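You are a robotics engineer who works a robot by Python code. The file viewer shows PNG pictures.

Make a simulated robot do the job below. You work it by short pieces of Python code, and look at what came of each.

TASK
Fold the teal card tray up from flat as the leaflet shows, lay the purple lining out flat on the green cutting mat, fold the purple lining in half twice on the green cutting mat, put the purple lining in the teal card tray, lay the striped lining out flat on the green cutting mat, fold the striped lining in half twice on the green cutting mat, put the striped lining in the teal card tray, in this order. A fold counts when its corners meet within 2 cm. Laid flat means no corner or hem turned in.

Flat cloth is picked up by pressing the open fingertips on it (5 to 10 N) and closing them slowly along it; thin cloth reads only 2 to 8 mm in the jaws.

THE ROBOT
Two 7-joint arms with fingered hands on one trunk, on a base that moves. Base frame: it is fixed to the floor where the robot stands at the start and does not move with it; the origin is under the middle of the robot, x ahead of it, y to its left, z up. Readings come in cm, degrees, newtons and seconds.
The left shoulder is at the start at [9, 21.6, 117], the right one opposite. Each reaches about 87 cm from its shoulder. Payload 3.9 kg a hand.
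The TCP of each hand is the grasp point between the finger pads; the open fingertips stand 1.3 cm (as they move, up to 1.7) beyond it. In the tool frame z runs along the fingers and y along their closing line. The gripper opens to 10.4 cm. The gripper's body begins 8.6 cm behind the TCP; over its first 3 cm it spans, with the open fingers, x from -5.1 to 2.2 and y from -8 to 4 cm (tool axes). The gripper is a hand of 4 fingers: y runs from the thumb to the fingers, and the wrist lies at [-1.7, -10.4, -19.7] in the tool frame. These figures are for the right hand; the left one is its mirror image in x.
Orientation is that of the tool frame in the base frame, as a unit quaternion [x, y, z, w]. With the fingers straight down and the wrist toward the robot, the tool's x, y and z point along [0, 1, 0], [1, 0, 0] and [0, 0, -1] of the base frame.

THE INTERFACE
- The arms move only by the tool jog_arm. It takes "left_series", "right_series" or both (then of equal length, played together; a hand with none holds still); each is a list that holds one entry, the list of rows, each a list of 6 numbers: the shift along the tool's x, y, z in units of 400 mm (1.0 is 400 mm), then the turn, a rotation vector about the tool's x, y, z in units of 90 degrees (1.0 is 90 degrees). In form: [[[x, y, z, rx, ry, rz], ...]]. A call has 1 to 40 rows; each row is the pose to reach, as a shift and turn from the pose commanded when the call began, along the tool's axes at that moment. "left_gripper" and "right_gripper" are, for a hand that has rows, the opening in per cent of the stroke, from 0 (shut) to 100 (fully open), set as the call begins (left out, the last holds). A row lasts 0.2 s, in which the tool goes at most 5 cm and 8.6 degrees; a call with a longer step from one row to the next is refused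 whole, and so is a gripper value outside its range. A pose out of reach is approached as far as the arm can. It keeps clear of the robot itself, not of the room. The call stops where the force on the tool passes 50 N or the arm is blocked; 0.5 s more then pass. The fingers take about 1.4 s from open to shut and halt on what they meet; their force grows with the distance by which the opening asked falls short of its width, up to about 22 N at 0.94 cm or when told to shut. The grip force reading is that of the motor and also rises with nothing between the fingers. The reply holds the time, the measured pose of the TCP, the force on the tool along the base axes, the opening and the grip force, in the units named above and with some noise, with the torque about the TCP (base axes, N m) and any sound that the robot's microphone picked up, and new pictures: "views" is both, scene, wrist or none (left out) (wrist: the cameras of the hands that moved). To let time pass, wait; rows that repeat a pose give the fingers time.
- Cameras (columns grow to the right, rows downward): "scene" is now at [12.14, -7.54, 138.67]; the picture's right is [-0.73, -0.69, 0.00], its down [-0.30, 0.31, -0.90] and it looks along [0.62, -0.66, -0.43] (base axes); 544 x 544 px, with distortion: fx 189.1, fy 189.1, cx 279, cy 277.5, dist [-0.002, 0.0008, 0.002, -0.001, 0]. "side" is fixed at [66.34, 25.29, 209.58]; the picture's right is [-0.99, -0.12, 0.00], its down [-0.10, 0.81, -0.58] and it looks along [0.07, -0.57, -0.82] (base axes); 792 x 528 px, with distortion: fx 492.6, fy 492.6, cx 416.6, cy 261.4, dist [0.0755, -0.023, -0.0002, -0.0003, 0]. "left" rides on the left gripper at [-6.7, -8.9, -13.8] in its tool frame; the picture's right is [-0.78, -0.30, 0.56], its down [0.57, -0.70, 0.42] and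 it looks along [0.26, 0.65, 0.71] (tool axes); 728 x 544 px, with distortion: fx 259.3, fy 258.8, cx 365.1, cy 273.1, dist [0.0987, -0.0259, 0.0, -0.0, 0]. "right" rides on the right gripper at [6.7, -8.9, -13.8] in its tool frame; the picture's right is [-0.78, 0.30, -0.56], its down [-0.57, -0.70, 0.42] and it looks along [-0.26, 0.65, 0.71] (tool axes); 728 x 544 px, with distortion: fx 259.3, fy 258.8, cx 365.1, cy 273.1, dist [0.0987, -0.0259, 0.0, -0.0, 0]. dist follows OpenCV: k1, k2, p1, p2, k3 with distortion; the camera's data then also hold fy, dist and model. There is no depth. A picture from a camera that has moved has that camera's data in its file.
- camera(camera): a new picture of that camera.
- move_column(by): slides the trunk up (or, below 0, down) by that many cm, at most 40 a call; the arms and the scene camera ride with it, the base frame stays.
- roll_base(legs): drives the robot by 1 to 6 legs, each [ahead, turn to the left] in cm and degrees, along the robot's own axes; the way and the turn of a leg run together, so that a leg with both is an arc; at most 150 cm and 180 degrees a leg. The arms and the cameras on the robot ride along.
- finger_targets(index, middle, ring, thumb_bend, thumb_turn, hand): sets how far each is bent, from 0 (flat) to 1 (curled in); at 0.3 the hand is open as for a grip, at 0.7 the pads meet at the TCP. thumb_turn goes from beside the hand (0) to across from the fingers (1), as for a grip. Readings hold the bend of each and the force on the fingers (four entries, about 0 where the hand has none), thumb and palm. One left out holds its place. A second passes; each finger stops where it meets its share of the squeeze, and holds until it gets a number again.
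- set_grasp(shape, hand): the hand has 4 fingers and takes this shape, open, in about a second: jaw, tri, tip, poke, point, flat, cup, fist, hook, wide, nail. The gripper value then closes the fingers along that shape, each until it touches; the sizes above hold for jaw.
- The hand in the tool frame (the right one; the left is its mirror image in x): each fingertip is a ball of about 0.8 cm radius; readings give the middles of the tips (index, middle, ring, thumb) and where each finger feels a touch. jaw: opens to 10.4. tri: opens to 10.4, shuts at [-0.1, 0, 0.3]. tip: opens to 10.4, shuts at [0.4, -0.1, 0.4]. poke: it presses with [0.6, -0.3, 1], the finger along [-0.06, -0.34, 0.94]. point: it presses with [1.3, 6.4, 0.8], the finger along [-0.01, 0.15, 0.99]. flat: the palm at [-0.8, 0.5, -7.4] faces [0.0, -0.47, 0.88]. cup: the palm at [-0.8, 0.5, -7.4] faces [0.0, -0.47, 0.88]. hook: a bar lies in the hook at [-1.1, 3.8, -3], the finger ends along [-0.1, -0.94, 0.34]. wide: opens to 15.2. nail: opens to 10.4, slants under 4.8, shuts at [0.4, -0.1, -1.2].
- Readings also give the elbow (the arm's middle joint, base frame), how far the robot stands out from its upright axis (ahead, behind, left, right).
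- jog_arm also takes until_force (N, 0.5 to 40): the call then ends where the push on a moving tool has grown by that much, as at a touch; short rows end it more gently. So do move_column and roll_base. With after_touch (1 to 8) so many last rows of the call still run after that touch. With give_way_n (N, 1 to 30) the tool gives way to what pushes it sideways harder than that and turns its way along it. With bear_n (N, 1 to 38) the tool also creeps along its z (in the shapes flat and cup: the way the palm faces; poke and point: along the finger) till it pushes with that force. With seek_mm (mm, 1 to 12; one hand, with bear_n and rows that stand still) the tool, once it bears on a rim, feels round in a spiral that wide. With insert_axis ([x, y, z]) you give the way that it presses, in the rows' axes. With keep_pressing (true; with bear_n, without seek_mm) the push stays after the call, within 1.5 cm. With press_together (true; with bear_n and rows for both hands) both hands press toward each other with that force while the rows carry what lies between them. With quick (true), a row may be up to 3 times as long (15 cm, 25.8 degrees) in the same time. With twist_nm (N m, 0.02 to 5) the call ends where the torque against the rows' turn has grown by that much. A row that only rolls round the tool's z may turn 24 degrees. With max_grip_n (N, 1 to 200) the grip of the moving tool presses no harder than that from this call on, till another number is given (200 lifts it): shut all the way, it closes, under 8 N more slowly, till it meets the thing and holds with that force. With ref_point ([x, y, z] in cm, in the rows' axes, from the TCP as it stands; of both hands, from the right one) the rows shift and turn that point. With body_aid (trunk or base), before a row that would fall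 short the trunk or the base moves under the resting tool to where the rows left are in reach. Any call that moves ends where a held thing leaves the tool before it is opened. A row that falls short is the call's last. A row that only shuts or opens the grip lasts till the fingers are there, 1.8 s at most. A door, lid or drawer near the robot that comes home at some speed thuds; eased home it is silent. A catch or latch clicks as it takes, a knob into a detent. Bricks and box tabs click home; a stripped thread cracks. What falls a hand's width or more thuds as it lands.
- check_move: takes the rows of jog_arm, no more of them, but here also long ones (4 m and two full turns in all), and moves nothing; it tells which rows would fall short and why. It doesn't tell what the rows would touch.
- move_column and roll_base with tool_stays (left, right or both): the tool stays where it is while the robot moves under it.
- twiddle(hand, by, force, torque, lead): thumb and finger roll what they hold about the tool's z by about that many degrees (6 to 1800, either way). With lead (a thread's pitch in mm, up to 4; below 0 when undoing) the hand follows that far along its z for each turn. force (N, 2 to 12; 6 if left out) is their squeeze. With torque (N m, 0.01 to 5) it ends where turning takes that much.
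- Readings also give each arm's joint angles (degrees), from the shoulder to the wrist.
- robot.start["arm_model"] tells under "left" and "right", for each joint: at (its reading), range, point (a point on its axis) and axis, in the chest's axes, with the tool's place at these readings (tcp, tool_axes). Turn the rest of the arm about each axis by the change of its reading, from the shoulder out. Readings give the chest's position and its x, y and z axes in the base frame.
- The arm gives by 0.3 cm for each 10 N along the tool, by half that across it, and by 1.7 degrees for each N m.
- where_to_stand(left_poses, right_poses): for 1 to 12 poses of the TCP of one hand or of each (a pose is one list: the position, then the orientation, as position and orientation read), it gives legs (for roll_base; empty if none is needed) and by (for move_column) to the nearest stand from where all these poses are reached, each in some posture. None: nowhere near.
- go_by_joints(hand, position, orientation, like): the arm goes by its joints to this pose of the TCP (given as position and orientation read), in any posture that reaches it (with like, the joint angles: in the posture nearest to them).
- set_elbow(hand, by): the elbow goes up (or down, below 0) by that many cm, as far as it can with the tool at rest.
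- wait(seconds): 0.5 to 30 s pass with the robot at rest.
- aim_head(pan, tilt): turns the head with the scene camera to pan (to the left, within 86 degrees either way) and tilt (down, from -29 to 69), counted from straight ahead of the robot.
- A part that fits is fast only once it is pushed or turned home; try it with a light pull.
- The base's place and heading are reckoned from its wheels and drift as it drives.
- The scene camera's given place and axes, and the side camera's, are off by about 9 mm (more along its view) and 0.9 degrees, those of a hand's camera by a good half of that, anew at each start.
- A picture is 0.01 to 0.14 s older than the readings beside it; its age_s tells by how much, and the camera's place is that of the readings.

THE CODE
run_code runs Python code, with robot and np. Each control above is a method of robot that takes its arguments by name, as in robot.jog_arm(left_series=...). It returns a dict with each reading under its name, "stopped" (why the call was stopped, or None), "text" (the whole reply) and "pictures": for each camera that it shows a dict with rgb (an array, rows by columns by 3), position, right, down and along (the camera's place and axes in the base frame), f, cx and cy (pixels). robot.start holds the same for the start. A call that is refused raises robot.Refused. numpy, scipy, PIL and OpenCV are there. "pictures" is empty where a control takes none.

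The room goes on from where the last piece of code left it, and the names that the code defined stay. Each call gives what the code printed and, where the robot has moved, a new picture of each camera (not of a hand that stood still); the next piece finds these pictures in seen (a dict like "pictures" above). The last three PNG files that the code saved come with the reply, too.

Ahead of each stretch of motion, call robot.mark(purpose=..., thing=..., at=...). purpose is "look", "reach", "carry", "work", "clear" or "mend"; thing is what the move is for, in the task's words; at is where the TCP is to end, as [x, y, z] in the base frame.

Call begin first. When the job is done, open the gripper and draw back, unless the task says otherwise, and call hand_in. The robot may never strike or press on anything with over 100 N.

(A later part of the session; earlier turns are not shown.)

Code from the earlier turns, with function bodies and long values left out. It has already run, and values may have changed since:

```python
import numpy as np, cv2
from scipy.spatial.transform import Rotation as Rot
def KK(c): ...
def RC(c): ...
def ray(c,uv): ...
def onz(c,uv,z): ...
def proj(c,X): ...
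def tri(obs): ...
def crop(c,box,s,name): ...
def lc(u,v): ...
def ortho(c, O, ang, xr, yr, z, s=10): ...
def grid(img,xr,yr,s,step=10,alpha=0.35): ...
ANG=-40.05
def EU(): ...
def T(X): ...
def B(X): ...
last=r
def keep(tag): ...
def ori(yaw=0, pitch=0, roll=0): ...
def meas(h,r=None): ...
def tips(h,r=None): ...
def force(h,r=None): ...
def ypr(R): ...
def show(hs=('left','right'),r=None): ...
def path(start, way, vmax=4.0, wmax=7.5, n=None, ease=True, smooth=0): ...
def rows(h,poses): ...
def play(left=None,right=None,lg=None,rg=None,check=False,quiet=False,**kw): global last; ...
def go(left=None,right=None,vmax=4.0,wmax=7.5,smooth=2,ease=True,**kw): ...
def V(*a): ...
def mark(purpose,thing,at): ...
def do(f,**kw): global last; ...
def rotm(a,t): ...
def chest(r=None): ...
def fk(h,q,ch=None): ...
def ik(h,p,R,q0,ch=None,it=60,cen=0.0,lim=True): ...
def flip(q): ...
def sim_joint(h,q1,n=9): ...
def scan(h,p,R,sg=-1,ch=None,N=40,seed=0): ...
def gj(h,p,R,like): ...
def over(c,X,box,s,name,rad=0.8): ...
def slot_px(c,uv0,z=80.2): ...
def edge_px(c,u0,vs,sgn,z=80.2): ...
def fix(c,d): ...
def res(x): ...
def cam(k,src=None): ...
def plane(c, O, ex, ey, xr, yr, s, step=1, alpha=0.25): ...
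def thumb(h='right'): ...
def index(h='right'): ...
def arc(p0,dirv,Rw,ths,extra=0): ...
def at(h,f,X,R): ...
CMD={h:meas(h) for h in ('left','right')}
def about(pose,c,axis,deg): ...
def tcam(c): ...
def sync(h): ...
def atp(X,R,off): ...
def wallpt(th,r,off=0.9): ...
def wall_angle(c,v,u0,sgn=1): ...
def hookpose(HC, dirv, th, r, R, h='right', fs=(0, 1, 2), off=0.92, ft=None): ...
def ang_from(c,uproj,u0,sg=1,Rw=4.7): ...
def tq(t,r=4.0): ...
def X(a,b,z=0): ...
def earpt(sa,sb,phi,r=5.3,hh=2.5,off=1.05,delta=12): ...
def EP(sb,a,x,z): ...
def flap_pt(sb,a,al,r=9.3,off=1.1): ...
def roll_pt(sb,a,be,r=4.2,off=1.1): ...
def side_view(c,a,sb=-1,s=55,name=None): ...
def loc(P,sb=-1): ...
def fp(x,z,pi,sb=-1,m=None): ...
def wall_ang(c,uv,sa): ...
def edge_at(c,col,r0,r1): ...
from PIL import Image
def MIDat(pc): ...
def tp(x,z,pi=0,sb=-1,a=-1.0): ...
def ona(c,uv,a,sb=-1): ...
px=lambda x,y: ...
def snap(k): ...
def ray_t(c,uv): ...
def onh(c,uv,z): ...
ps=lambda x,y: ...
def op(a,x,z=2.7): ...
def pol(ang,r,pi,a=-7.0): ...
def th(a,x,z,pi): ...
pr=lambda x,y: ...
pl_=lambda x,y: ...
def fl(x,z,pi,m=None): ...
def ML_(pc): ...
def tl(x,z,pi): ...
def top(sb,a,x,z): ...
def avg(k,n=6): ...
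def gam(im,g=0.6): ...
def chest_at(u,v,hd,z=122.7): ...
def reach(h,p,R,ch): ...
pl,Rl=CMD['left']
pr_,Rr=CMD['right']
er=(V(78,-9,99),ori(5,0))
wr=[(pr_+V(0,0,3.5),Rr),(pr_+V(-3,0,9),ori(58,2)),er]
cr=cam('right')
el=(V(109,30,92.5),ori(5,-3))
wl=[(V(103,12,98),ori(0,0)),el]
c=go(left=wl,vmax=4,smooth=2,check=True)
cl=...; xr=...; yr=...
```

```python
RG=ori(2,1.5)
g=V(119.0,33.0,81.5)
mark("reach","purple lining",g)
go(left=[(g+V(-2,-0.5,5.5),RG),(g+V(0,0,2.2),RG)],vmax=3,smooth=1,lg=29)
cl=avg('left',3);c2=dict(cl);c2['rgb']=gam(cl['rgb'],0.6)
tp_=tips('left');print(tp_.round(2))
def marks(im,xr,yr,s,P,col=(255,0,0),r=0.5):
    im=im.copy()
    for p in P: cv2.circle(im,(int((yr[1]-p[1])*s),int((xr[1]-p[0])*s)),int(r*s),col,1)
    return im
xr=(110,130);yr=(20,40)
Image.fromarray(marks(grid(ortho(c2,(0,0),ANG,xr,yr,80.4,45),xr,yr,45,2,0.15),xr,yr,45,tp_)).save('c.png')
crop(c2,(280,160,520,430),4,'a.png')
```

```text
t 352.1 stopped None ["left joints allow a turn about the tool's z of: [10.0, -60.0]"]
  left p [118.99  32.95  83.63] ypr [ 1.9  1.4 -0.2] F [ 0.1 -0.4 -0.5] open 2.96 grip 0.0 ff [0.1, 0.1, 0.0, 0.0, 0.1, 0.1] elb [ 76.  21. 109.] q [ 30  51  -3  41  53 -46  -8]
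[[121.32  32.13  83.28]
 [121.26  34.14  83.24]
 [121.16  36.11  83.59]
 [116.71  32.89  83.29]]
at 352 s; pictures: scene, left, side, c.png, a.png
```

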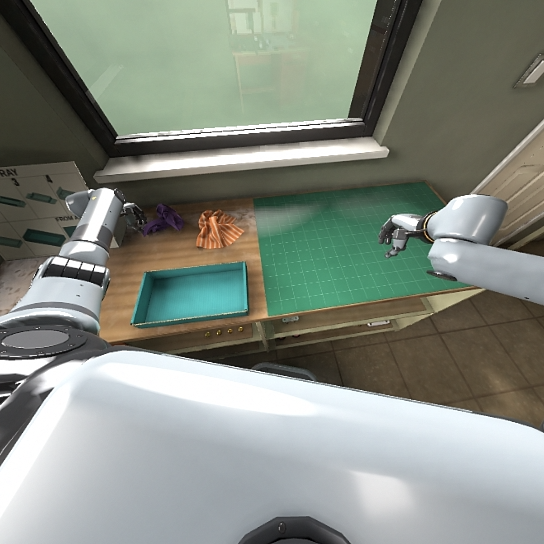

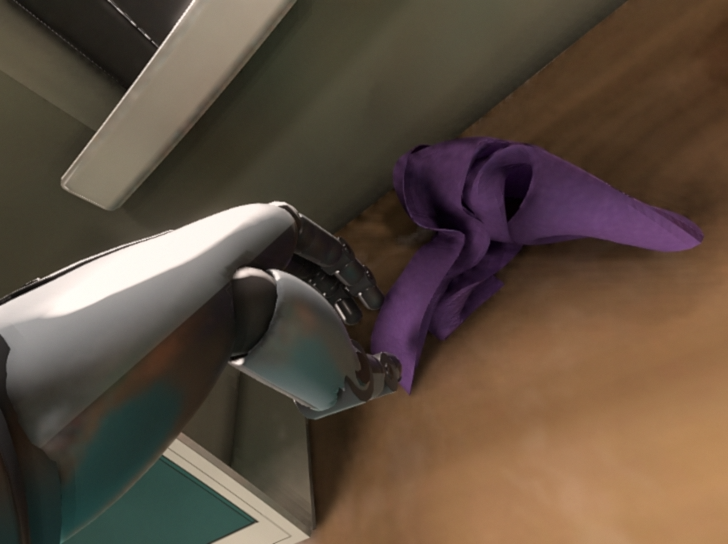

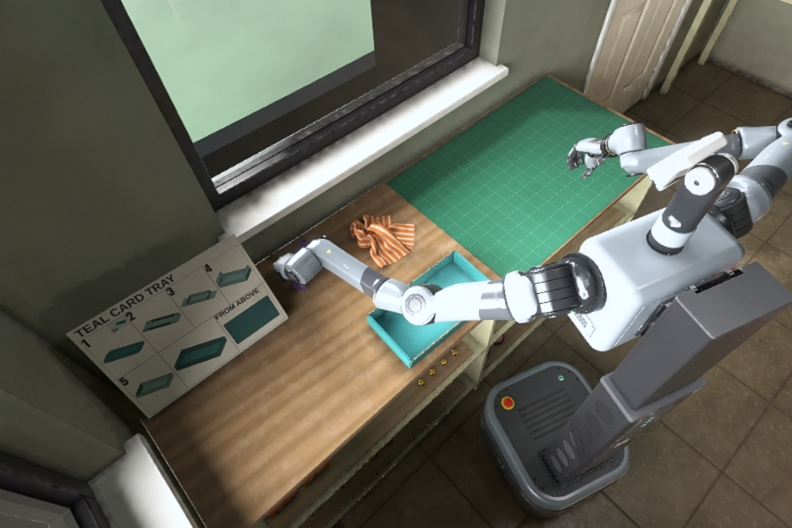

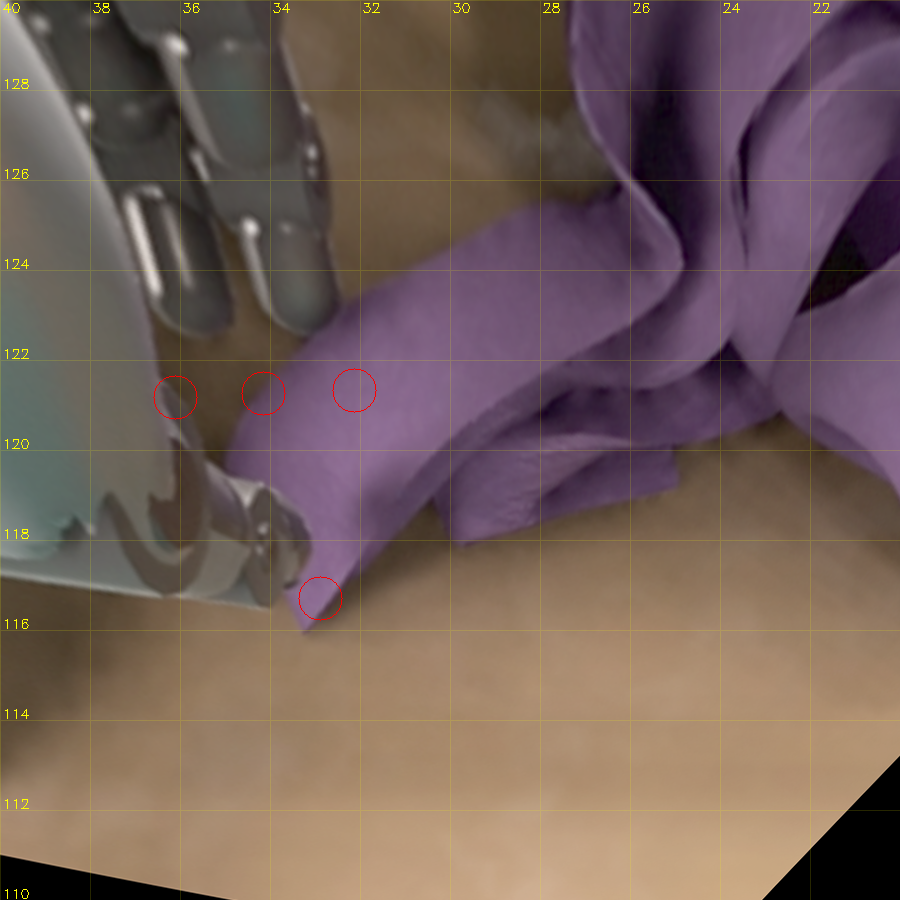

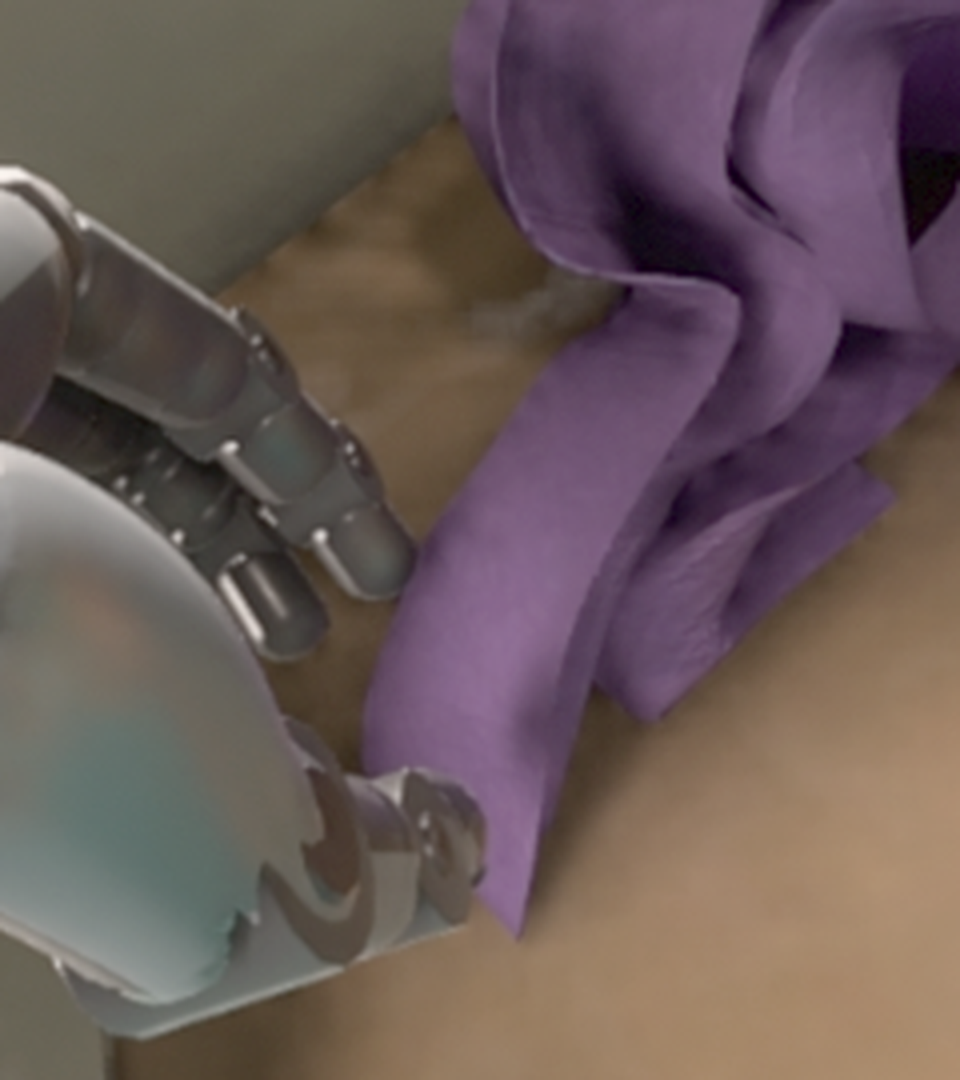

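```python
g=V(118.9,33.05,81.55)
mark("reach","purple lining",g)
play(left=[(g+V(0,0,1.2),RG),(g+V(0,0,0.5),RG),(g,RG),(g,RG),(g,RG)],bear_n=6)
print(last.get('left_touch'),tips('left').round(2))
play(left=[CMD['left']]*8,bear_n=6,lg=0,max_grip_n=7.5)
print(last.get('left_touch'),last['left_fingertips'])
cl=snap('left');c2=dict(cl);c2['rgb']=gam(cl['rgb'],0.6);crop(c2,(280,160,520,430),4,'a.png')
```

```text
t 353.4 stopped None ["left joints allow a turn about the tool's z of: [0.0, -60.0]"]
  left p [119.08  33.04  81.28] ypr [ 2.   1.3 -0.1] F [-1.3 -0.7  8.2] open 3.06 grip 0.1 ff [0.0, 0.0, 0.1, 0.0, 2.7, 0.0] elb [ 77.  20. 110.] q [ 36  49  -5  30  55 -42 -14]
[None, None, None, [-0.41, -2.82, 1.35]] [[121.41  32.22  80.93]
 [121.35  34.23  80.89]
 [121.24  36.2   81.24]
 [116.7   32.9   80.89]]
t 355.7 stopped None ["left joints allow a turn about the tool's z of: [0.0, -60.0]"]
  left p [119.05  33.02  81.51] ypr [ 2.   1.9 -0. ] F [ 0.3 -1.   6.5] open 0.02 grip 7.6 ff [0.0, 0.1, 0.0, 0.1, 0.0, 0.0] elb [ 77.  20. 109.] q [ 34  49  -5  32  55 -42 -13]
None [[-0.67, 0.51, 0.5], [1.08, 0.33, 0.45], [2.91, 0.01, 0.13], [0.12, -1.08, 0.37]]
at 356 s; pictures: scene, left, side, a.png
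```

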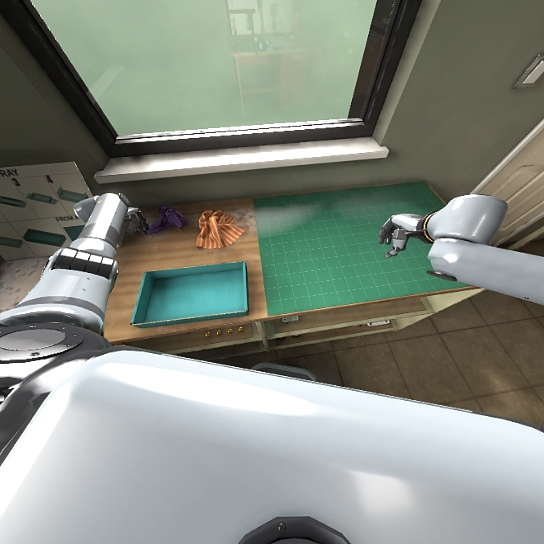

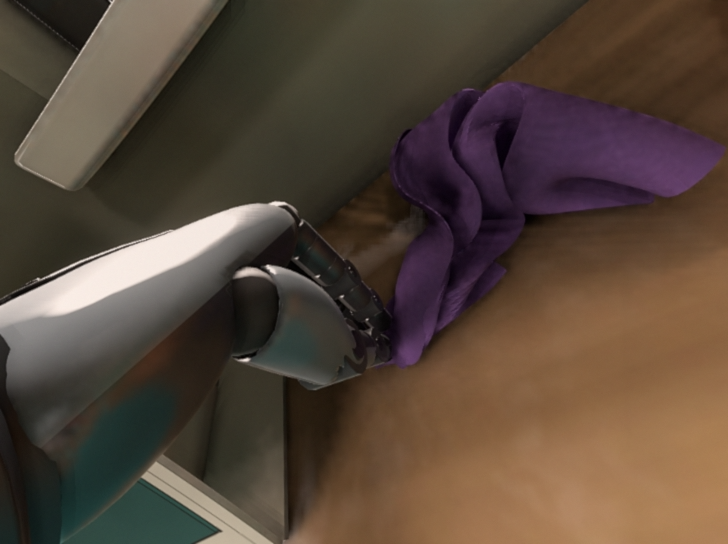

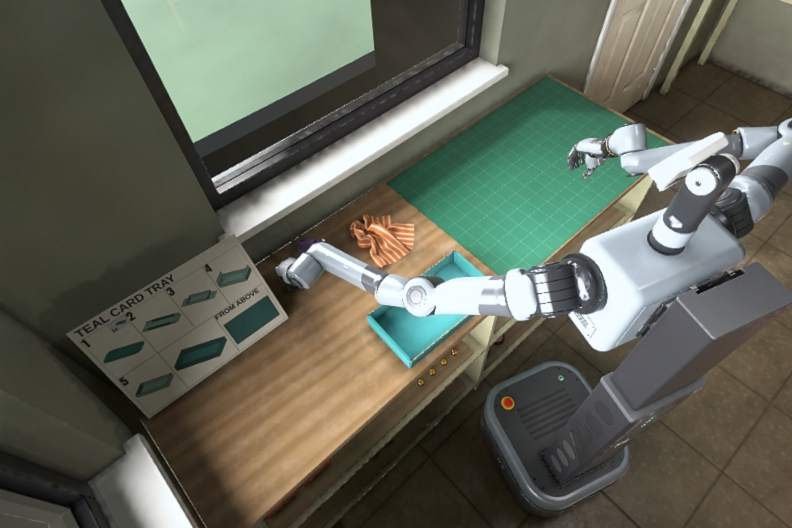

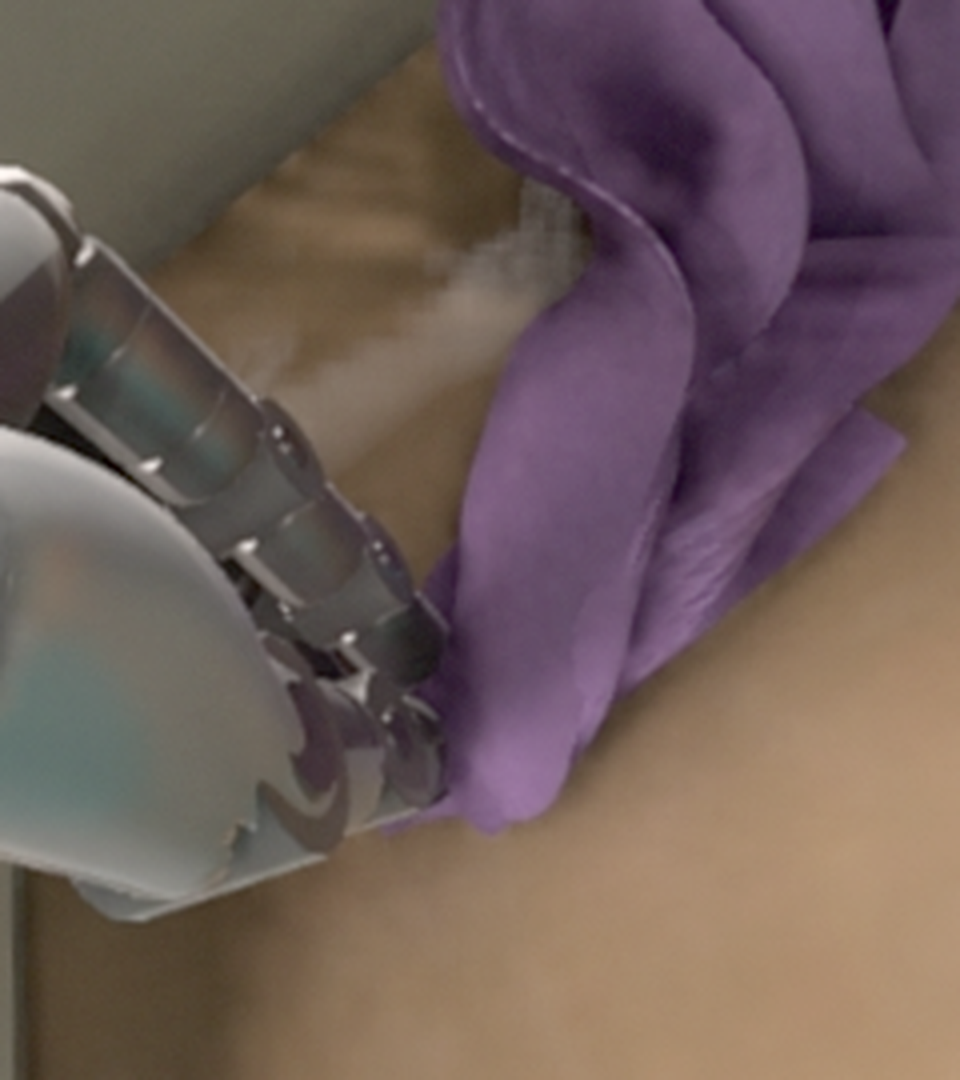

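```python
sync('left');p,R=CMD['left']
mark("carry","purple lining",p+V(0,0,3.5))
play(left=[(p+V(0,0,d),R) for d in (0.5,1.3,2.3,3.2,3.7)],max_grip_n=200,lg=0)
print(last.get('left_touch'),last['left_fingertips'])
cl=snap('left');c2=dict(cl);c2['rgb']=gam(cl['rgb'],0.6);crop(c2,(280,160,520,430),4,'a.png')
```

```text
t 357.2 stopped None ["left joints allow a turn about the tool's z of: [10.0, -70.0]"]
  left p [118.91  33.03  84.8 ] ypr [2.  1.5 0. ] F [0.4 0.5 0.5] open 0.02 grip 21.7 ff [0.1, 0.0, 0.1, 0.1, 0.0, 0.0] elb [ 75.  22. 109.] q [ 29  52  -2  44  52 -48  -6]
None [[-0.72, 0.44, 0.4], [1.12, 0.32, 0.43], [3.06, 0.45, 0.12], [0.07, -0.21, 0.2]]
at 358 s; pictures: scene, left, side, a.png
```

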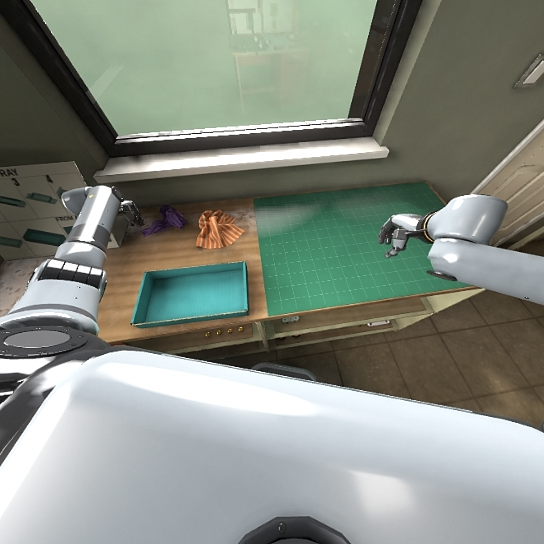

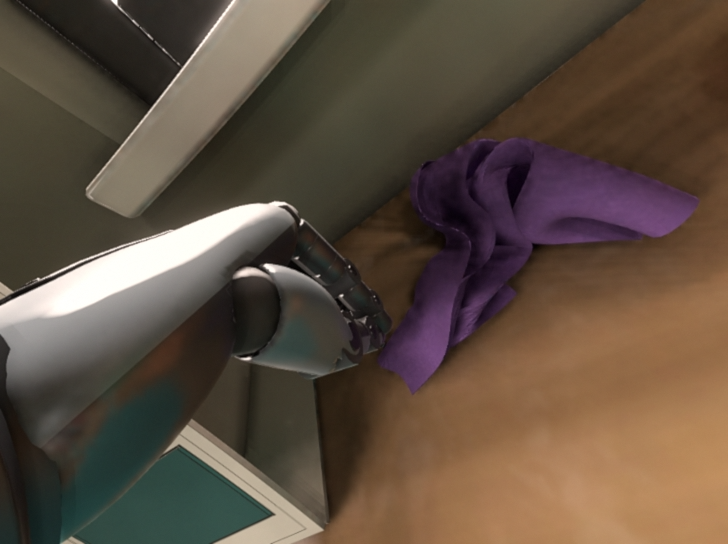

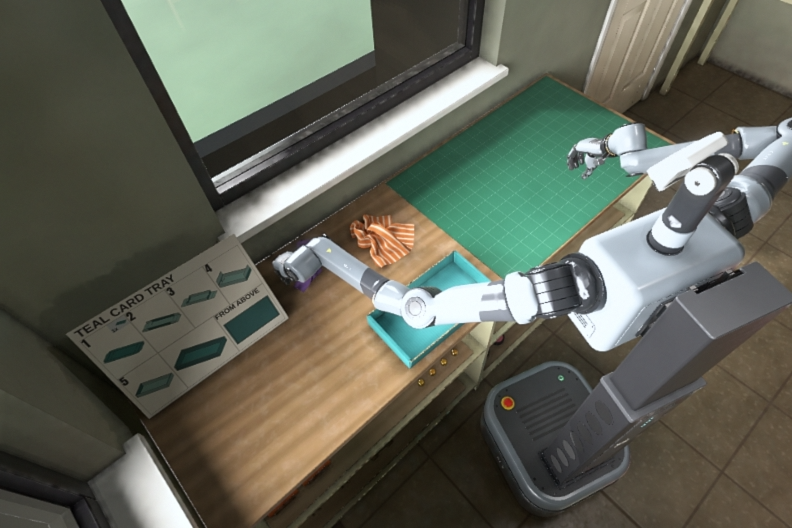

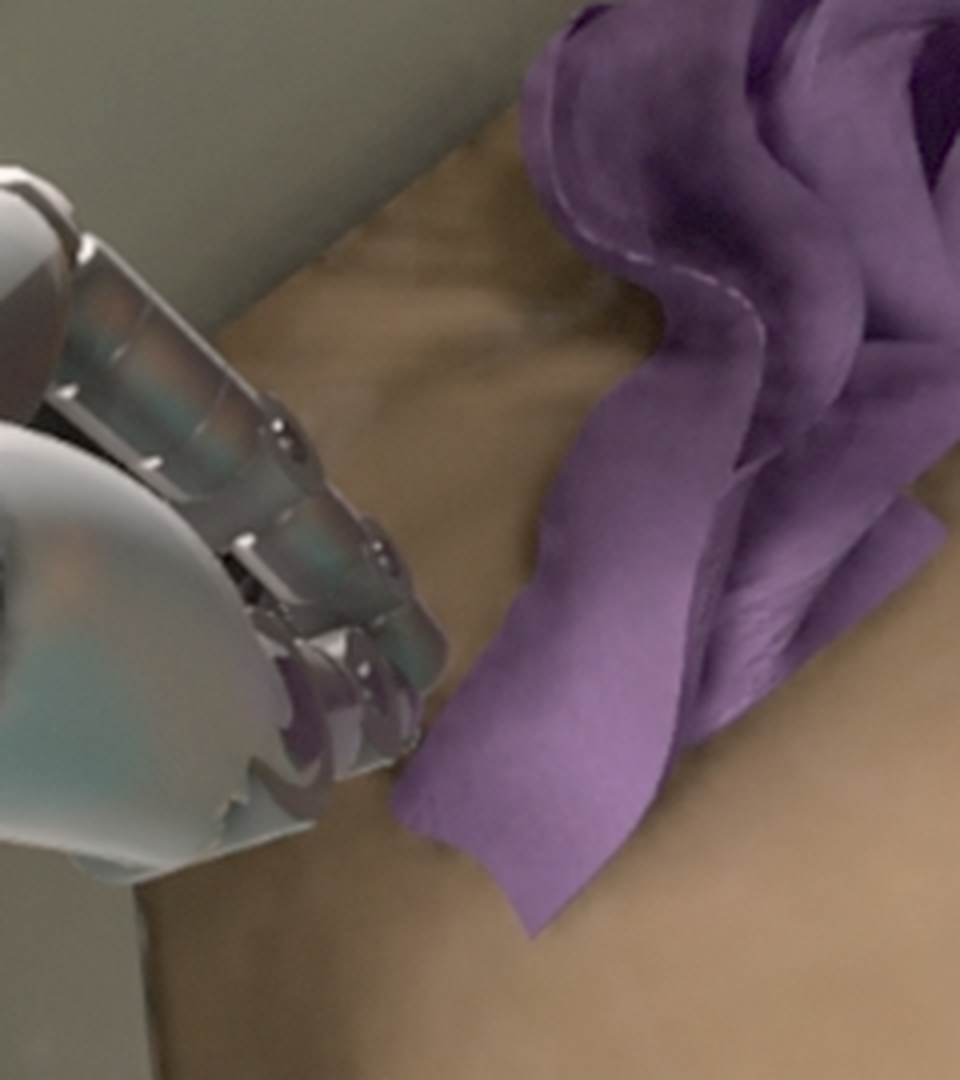

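```python
cl=avg('left',3);c2=dict(cl);c2['rgb']=gam(cl['rgb'],0.6)
xr=(110,134);yr=(16,40)
Image.fromarray(grid(ortho(c2,(0,0),ANG,xr,yr,80.5,42),xr,yr,42,2,0.15)).save('c.png')
cs=avg('scene');c3=dict(cs);c3['rgb']=gam(cs['rgb'],0.6);crop(c3,(125,195,195,245),14,'a.png')
```

```text
at 364 s; pictures: c.png, a.png
```

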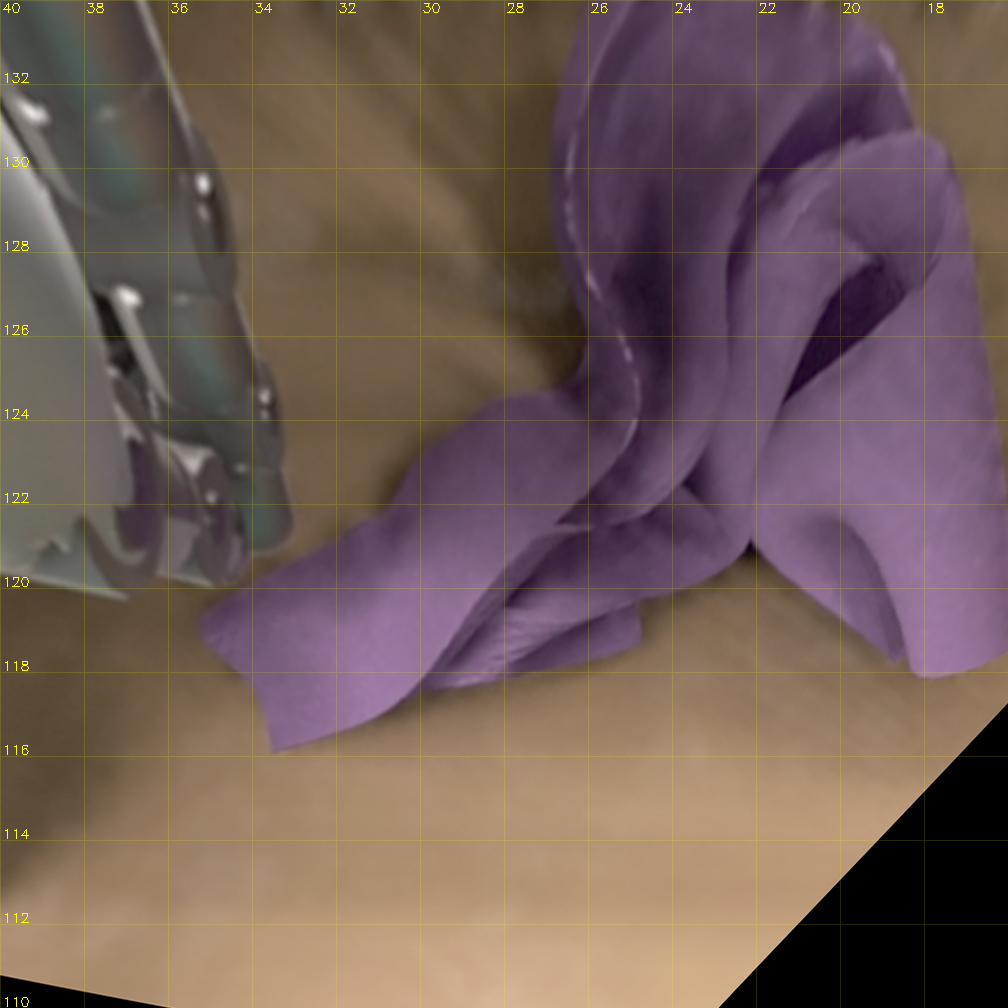

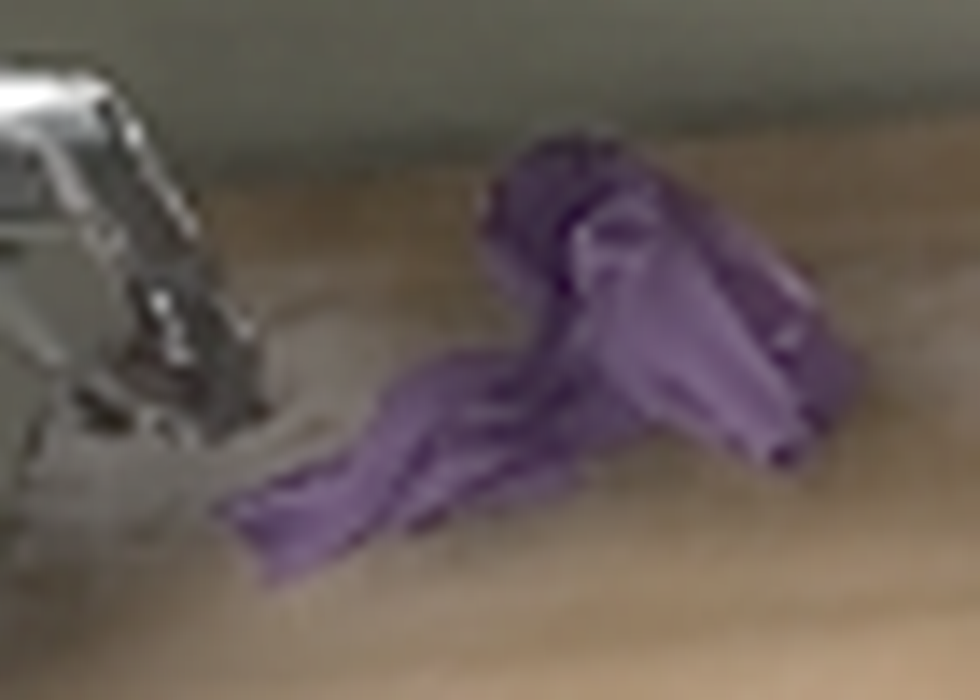

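```python
RG=ori(30,1.0)
g=V(118.8,32.1,81.45)
mark("reach","purple lining",g)
go(left=[(g+V(0,0,3.2),ori(20,1.2)),(g+V(0,0,1.2),RG)],vmax=1.2,wmax=6,smooth=1,lg=52)
play(left=[(g+V(0,0,0.5),RG),(g,RG),(g,RG),(g,RG)],bear_n=6)
print(last.get('left_touch'),tips('left').round(2))
cl=snap('left');c2=dict(cl);c2['rgb']=gam(cl['rgb'],0.6);crop(c2,(280,160,520,430),4,'b.png')
play(left=[CMD['left']]*10,bear_n=6,lg=0,max_grip_n=7.5)
print(last.get('left_touch'),last['left_fingertips'])
cl=snap('left');c2=dict(cl);c2['rgb']=gam(cl['rgb'],0.6);crop(c2,(280,160,520,430),4,'a.png')
```

```text
t 366.2 stopped None ["left joints allow a turn about the tool's z of: [30.0, -40.0]"]
  left p [118.88  32.13  82.4 ] ypr [29.9  0.6  0.1] F [-0.2 -0.1 -0.2] open 5.27 grip 0.0 ff [0.0, 0.1, 0.1, 0.0, 0.1, 0.0] elb [ 75.  20. 106.] q [ 28  46  -5  46  22 -50  39]
t 367.5 stopped None ["left joints allow a turn about the tool's z of: [30.0, -30.0]"]
  left p [118.81  31.95  81.32] ypr [29.7  0.4 -0. ] F [0.8 0.5 8.8] open 5.39 grip 0.1 ff [0.0, 0.0, 0.0, 0.1, 8.3, 0.0] elb [ 75.  19. 106.] q [ 30  45  -6  42  22 -48  38]
[None, None, None, [-0.26, -4.02, 1.34]] [[122.31  32.85  80.98]
 [121.3   34.55  80.92]
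 [120.16  36.63  81.32]
 [115.71  30.27  81.07]]
t 370.7 stopped None ["left joints allow a turn about the tool's z of: [30.0, -30.0]"]
  left p [118.85  32.1   81.41] ypr [29.8  0.6 -0.2] F [-0.4 -0.2  5. ] open 0.0 grip 7.3 ff [0.0, 0.0, 0.0, 0.0, 4.5, 0.0] elb [ 75.  19. 107.] q [ 29  45  -6  43  22 -48  38]
[None, None, None, [-0.3, -1.96, 1.38]] [[-0.7, 0.19, 0.34], [1.15, 0.21, 0.57], [2.95, 0.15, 0.19], [0.15, -1.64, 0.47]]
at 371 s; pictures: scene, left, side, b.png, a.png
```

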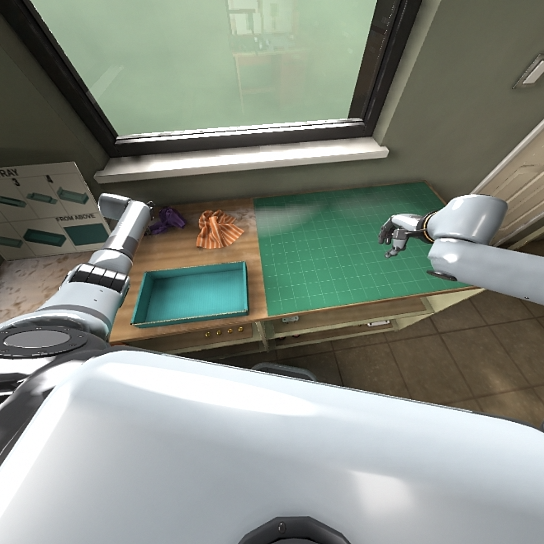

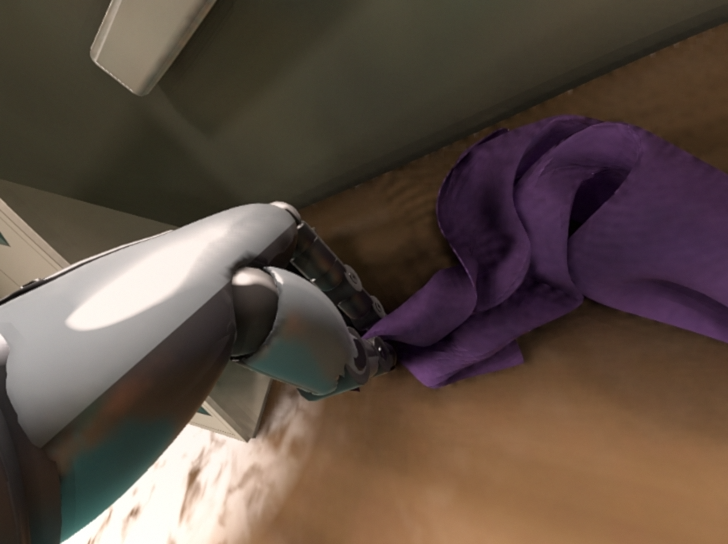

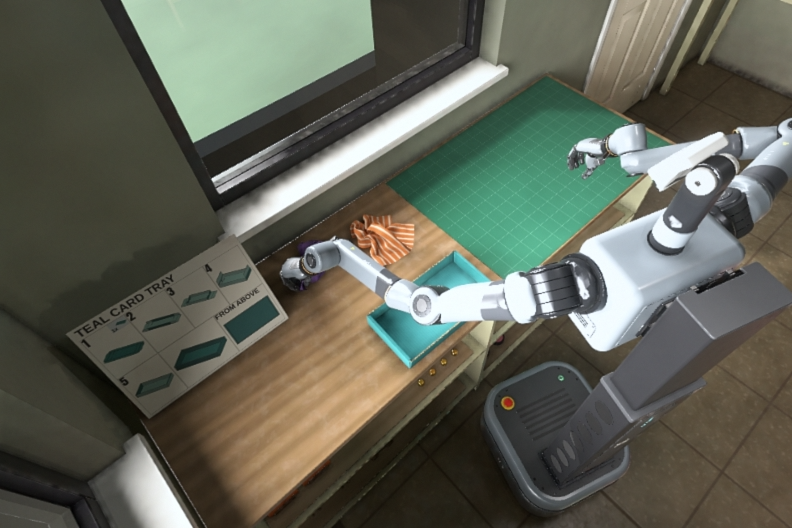

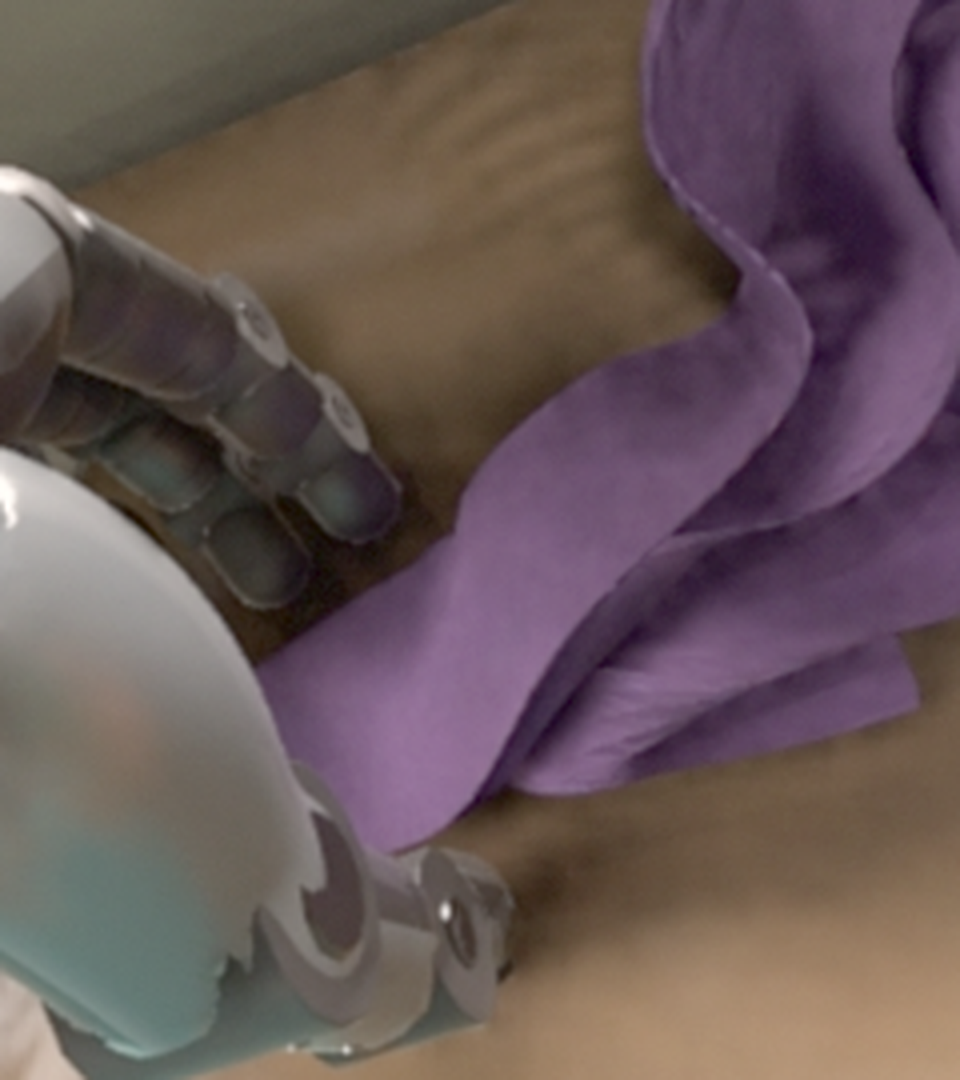

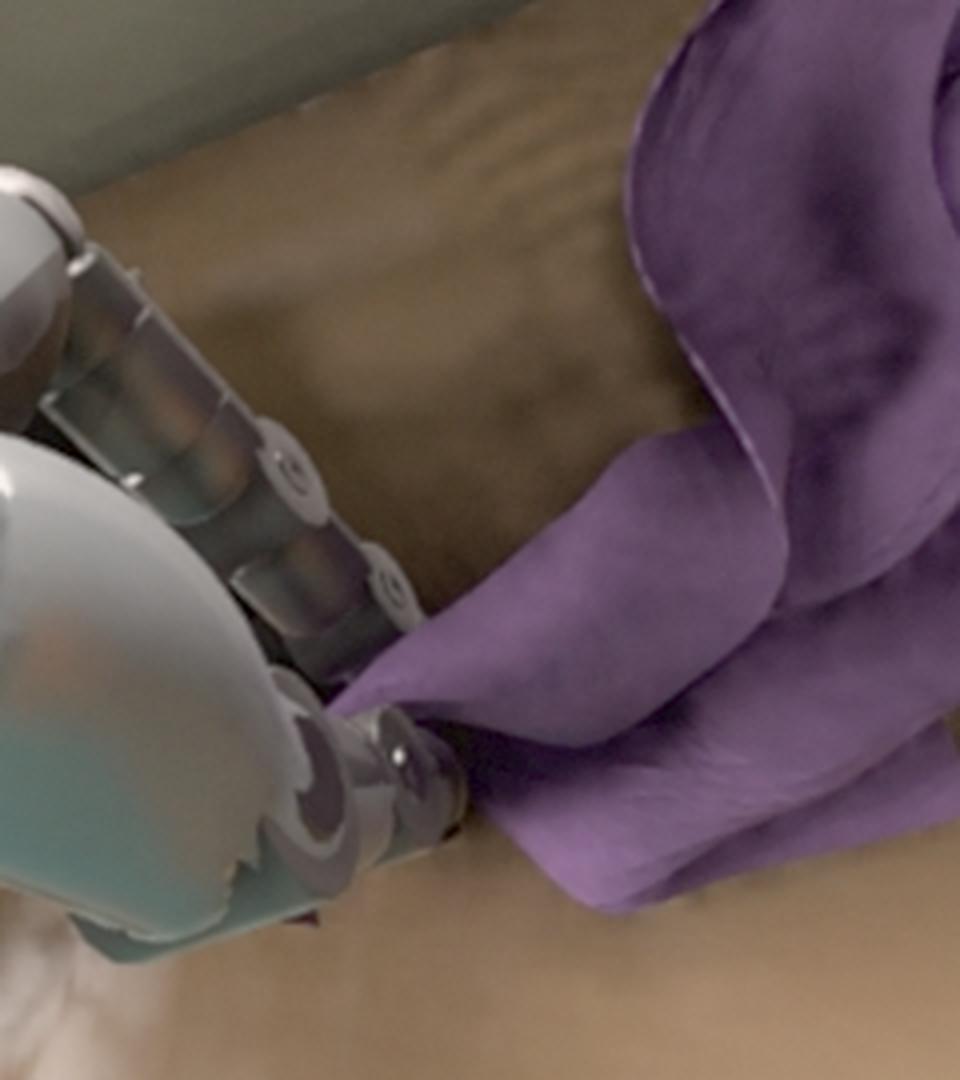

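```python
sync('left');p,R=CMD['left']
e=(V(113,26,92),ori(22,8))
mark("carry","purple lining",e[0])
w=[(p+V(0,0,d),R) for d in (0.2,0.45,0.9,1.6)]+path((p+V(0,0,1.6),R),[(p+V(-1,-1,5),R),e],vmax=1.8,smooth=1,ease=False)
play(left=w+[e],max_grip_n=200,lg=0)
print(last.get('left_touch'),last['left_fingertips'])
cl=snap('left');c2=dict(cl);c2['rgb']=gam(cl['rgb'],0.6);crop(c2,(280,160,600,480),3,'a.png')
```

```text
t 373.8 stopped None ["left joints allow a turn about the tool's z of: [110.0, -110.0]"]
  left p [112.93  25.85  91.8 ] ypr [22.2  7.6  0.5] F [ 0.1  0.1 -0.1] open 0.0 grip 21.8 ff [0.0, 0.1, 0.1, 0.0, 0.1, 0.1] elb [ 66.  25. 104.] q [  5  47   5  91  17 -65  44]
None [[-0.7, 0.19, 0.34], [1.15, 0.21, 0.57], [2.95, 0.15, 0.19], [0.16, -1.3, 0.35]]
at 374 s; pictures: scene, left, side, a.png
```

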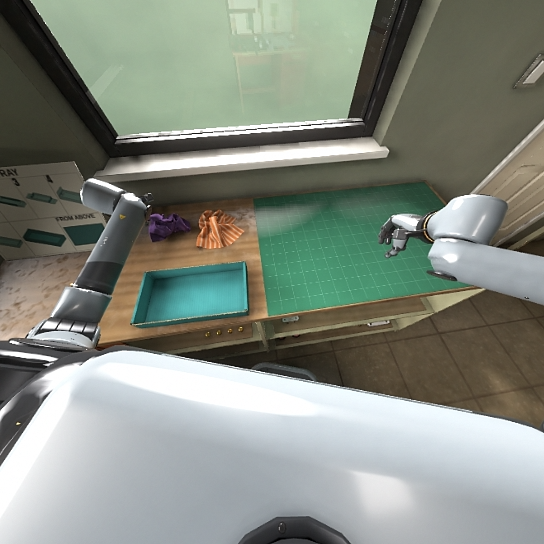

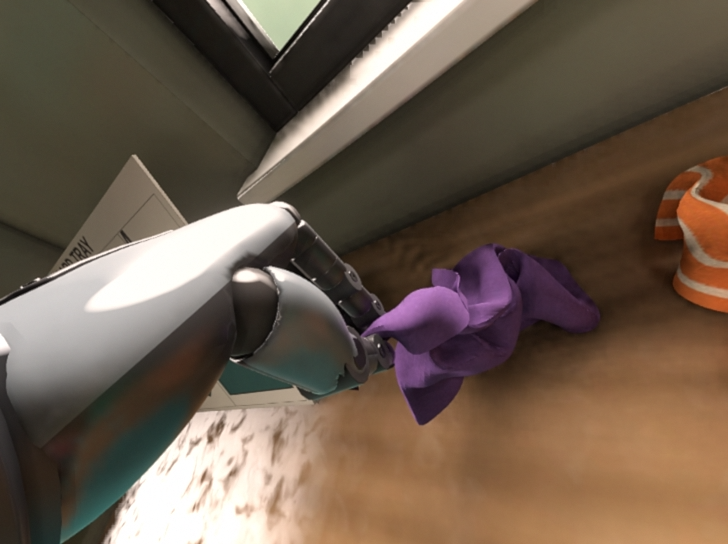

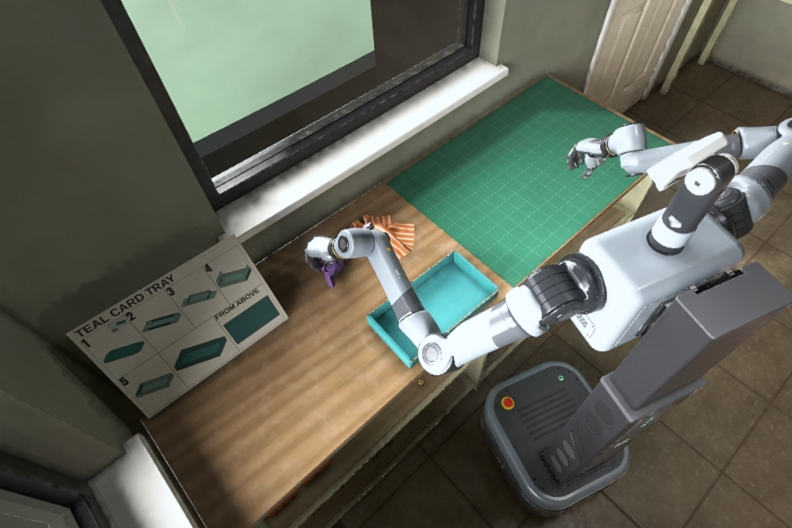

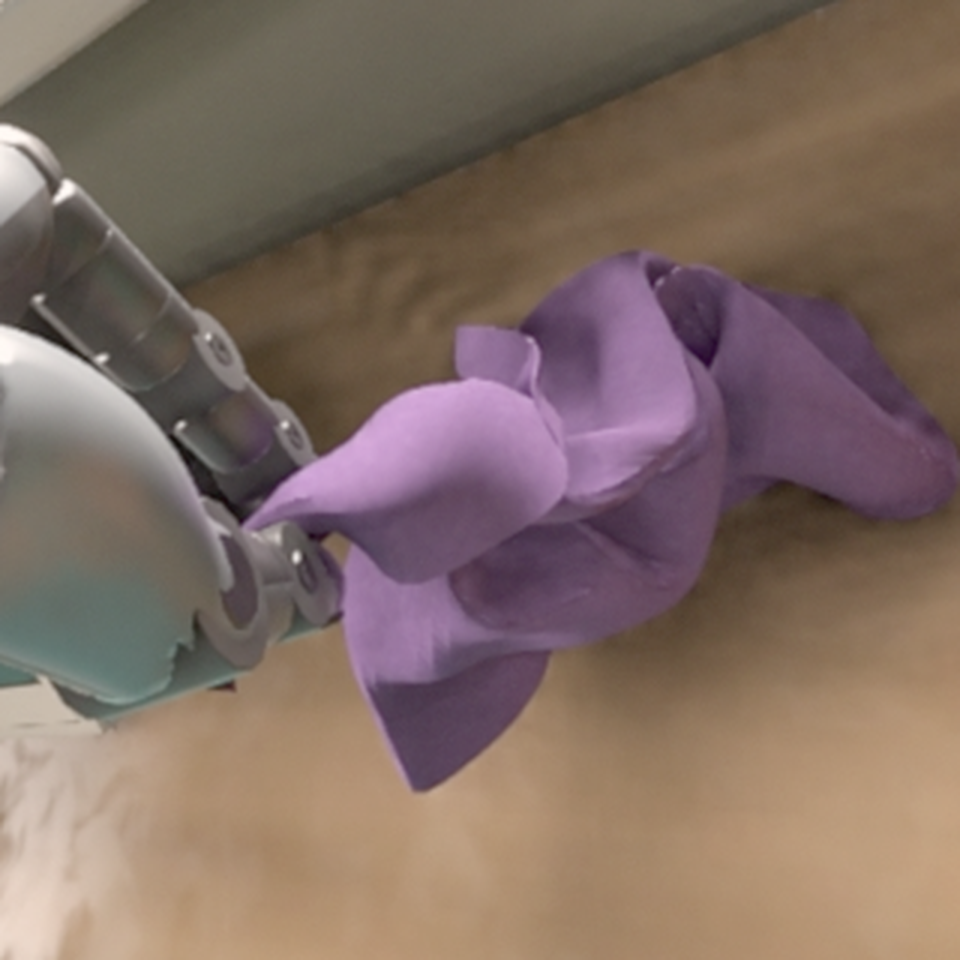

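```python
HD=-18.2;BP=V(40.45,-12.2,0)
def RB(x,y,z): return V(*(BP+Rot.from_euler('z',HD,degrees=True).apply([x,y,0]))[:2],z)
def rb(p): return Rot.from_euler('z',-HD,degrees=True).apply(np.array(p)-BP)
def orb(yaw,pitch=0,roll=0): return ori(HD+yaw,pitch,roll)
sync('left');sync('right')
wl=[(V(107,24,106),ori(12,20)),(V(102,20,123),ori(0,38)),(V(99,2,126),ori(-20,42)),(RB(57,2,125),orb(-25,42))]
wr=[(RB(46,-22,104),orb(35,40))]
c=go(left=wl,right=wr,vmax=3.6,smooth=2,check=True)
```

```text
every row is in reach
left fingertips at the last pose, as now bent (base frame): [[54.1, -83.0, 124.8], [55.9, -82.8, 124.7], [57.6, -82.3, 125.0], [54.7, -81.7, 123.7]]
right fingertips at the last pose, as now bent (base frame): [[30.9, -86.1, 105.2], [30.0, -87.9, 105.1], [29.0, -89.7, 105.5], [27.1, -85.4, 102.2]]
at 374 s; pictures: scene, side
```

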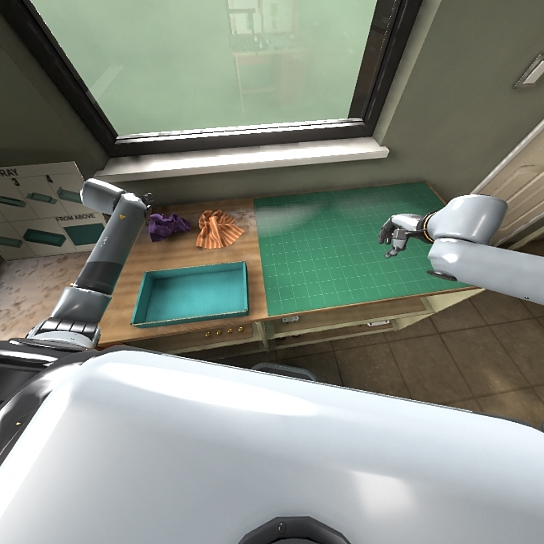

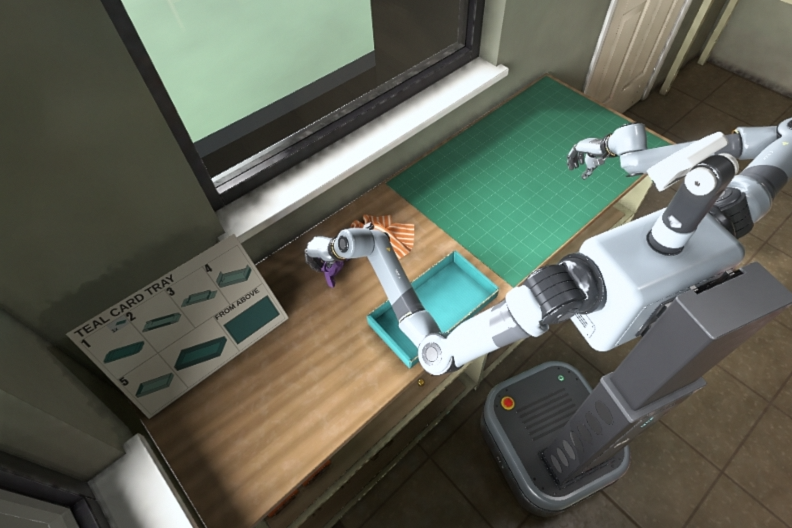

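```python
mark("carry","purple lining",wl[-1][0])
go(left=wl,right=wr,vmax=3.6,smooth=2,rg=55)
cs=snap('scene');cr=snap('right');cd=snap('side')
def G(c,g=0.6): c2=dict(c);c2['rgb']=gam(c['rgb'],g);return c2
crop(G(cs),(220,120,380,300),6,'a.png');Image.fromarray(G(cr)['rgb']).save('b.png');crop(G(cd),(420,130,600,280),6,'c.png')
```

```text
t 380.8 stopped None ["left joints allow a turn about the tool's z of: [90.0, -30.0]", "right joints allow a turn about the tool's z of: [40.0, -260.0]"]
  left p [ 94.92 -28.11 124.94] ypr [-43.4  42.3   0.2] F [ 0.   0.1 -0.2] open 0.0 grip 22.0 ff [0.0, 0.0, 0.1, 0.1, 0.0, 0.1] elb [ 72.  20. 140.] q [-48 140  56 126  11 -35 118]
  right p [ 77.23 -47.52 104.03] ypr [17.  40.  -0.2] F [ 0.3  0.5 -0.6] open 5.63 grip 0.1 ff [0.0, 0.0, 0.0, 0.0, 0.0, 0.1] elb [ 24. -59. 115.] q [-34  72   4 132 -30   6  89]
at 382 s; pictures: scene, right, left, side, a.png, b.png, c.png
```

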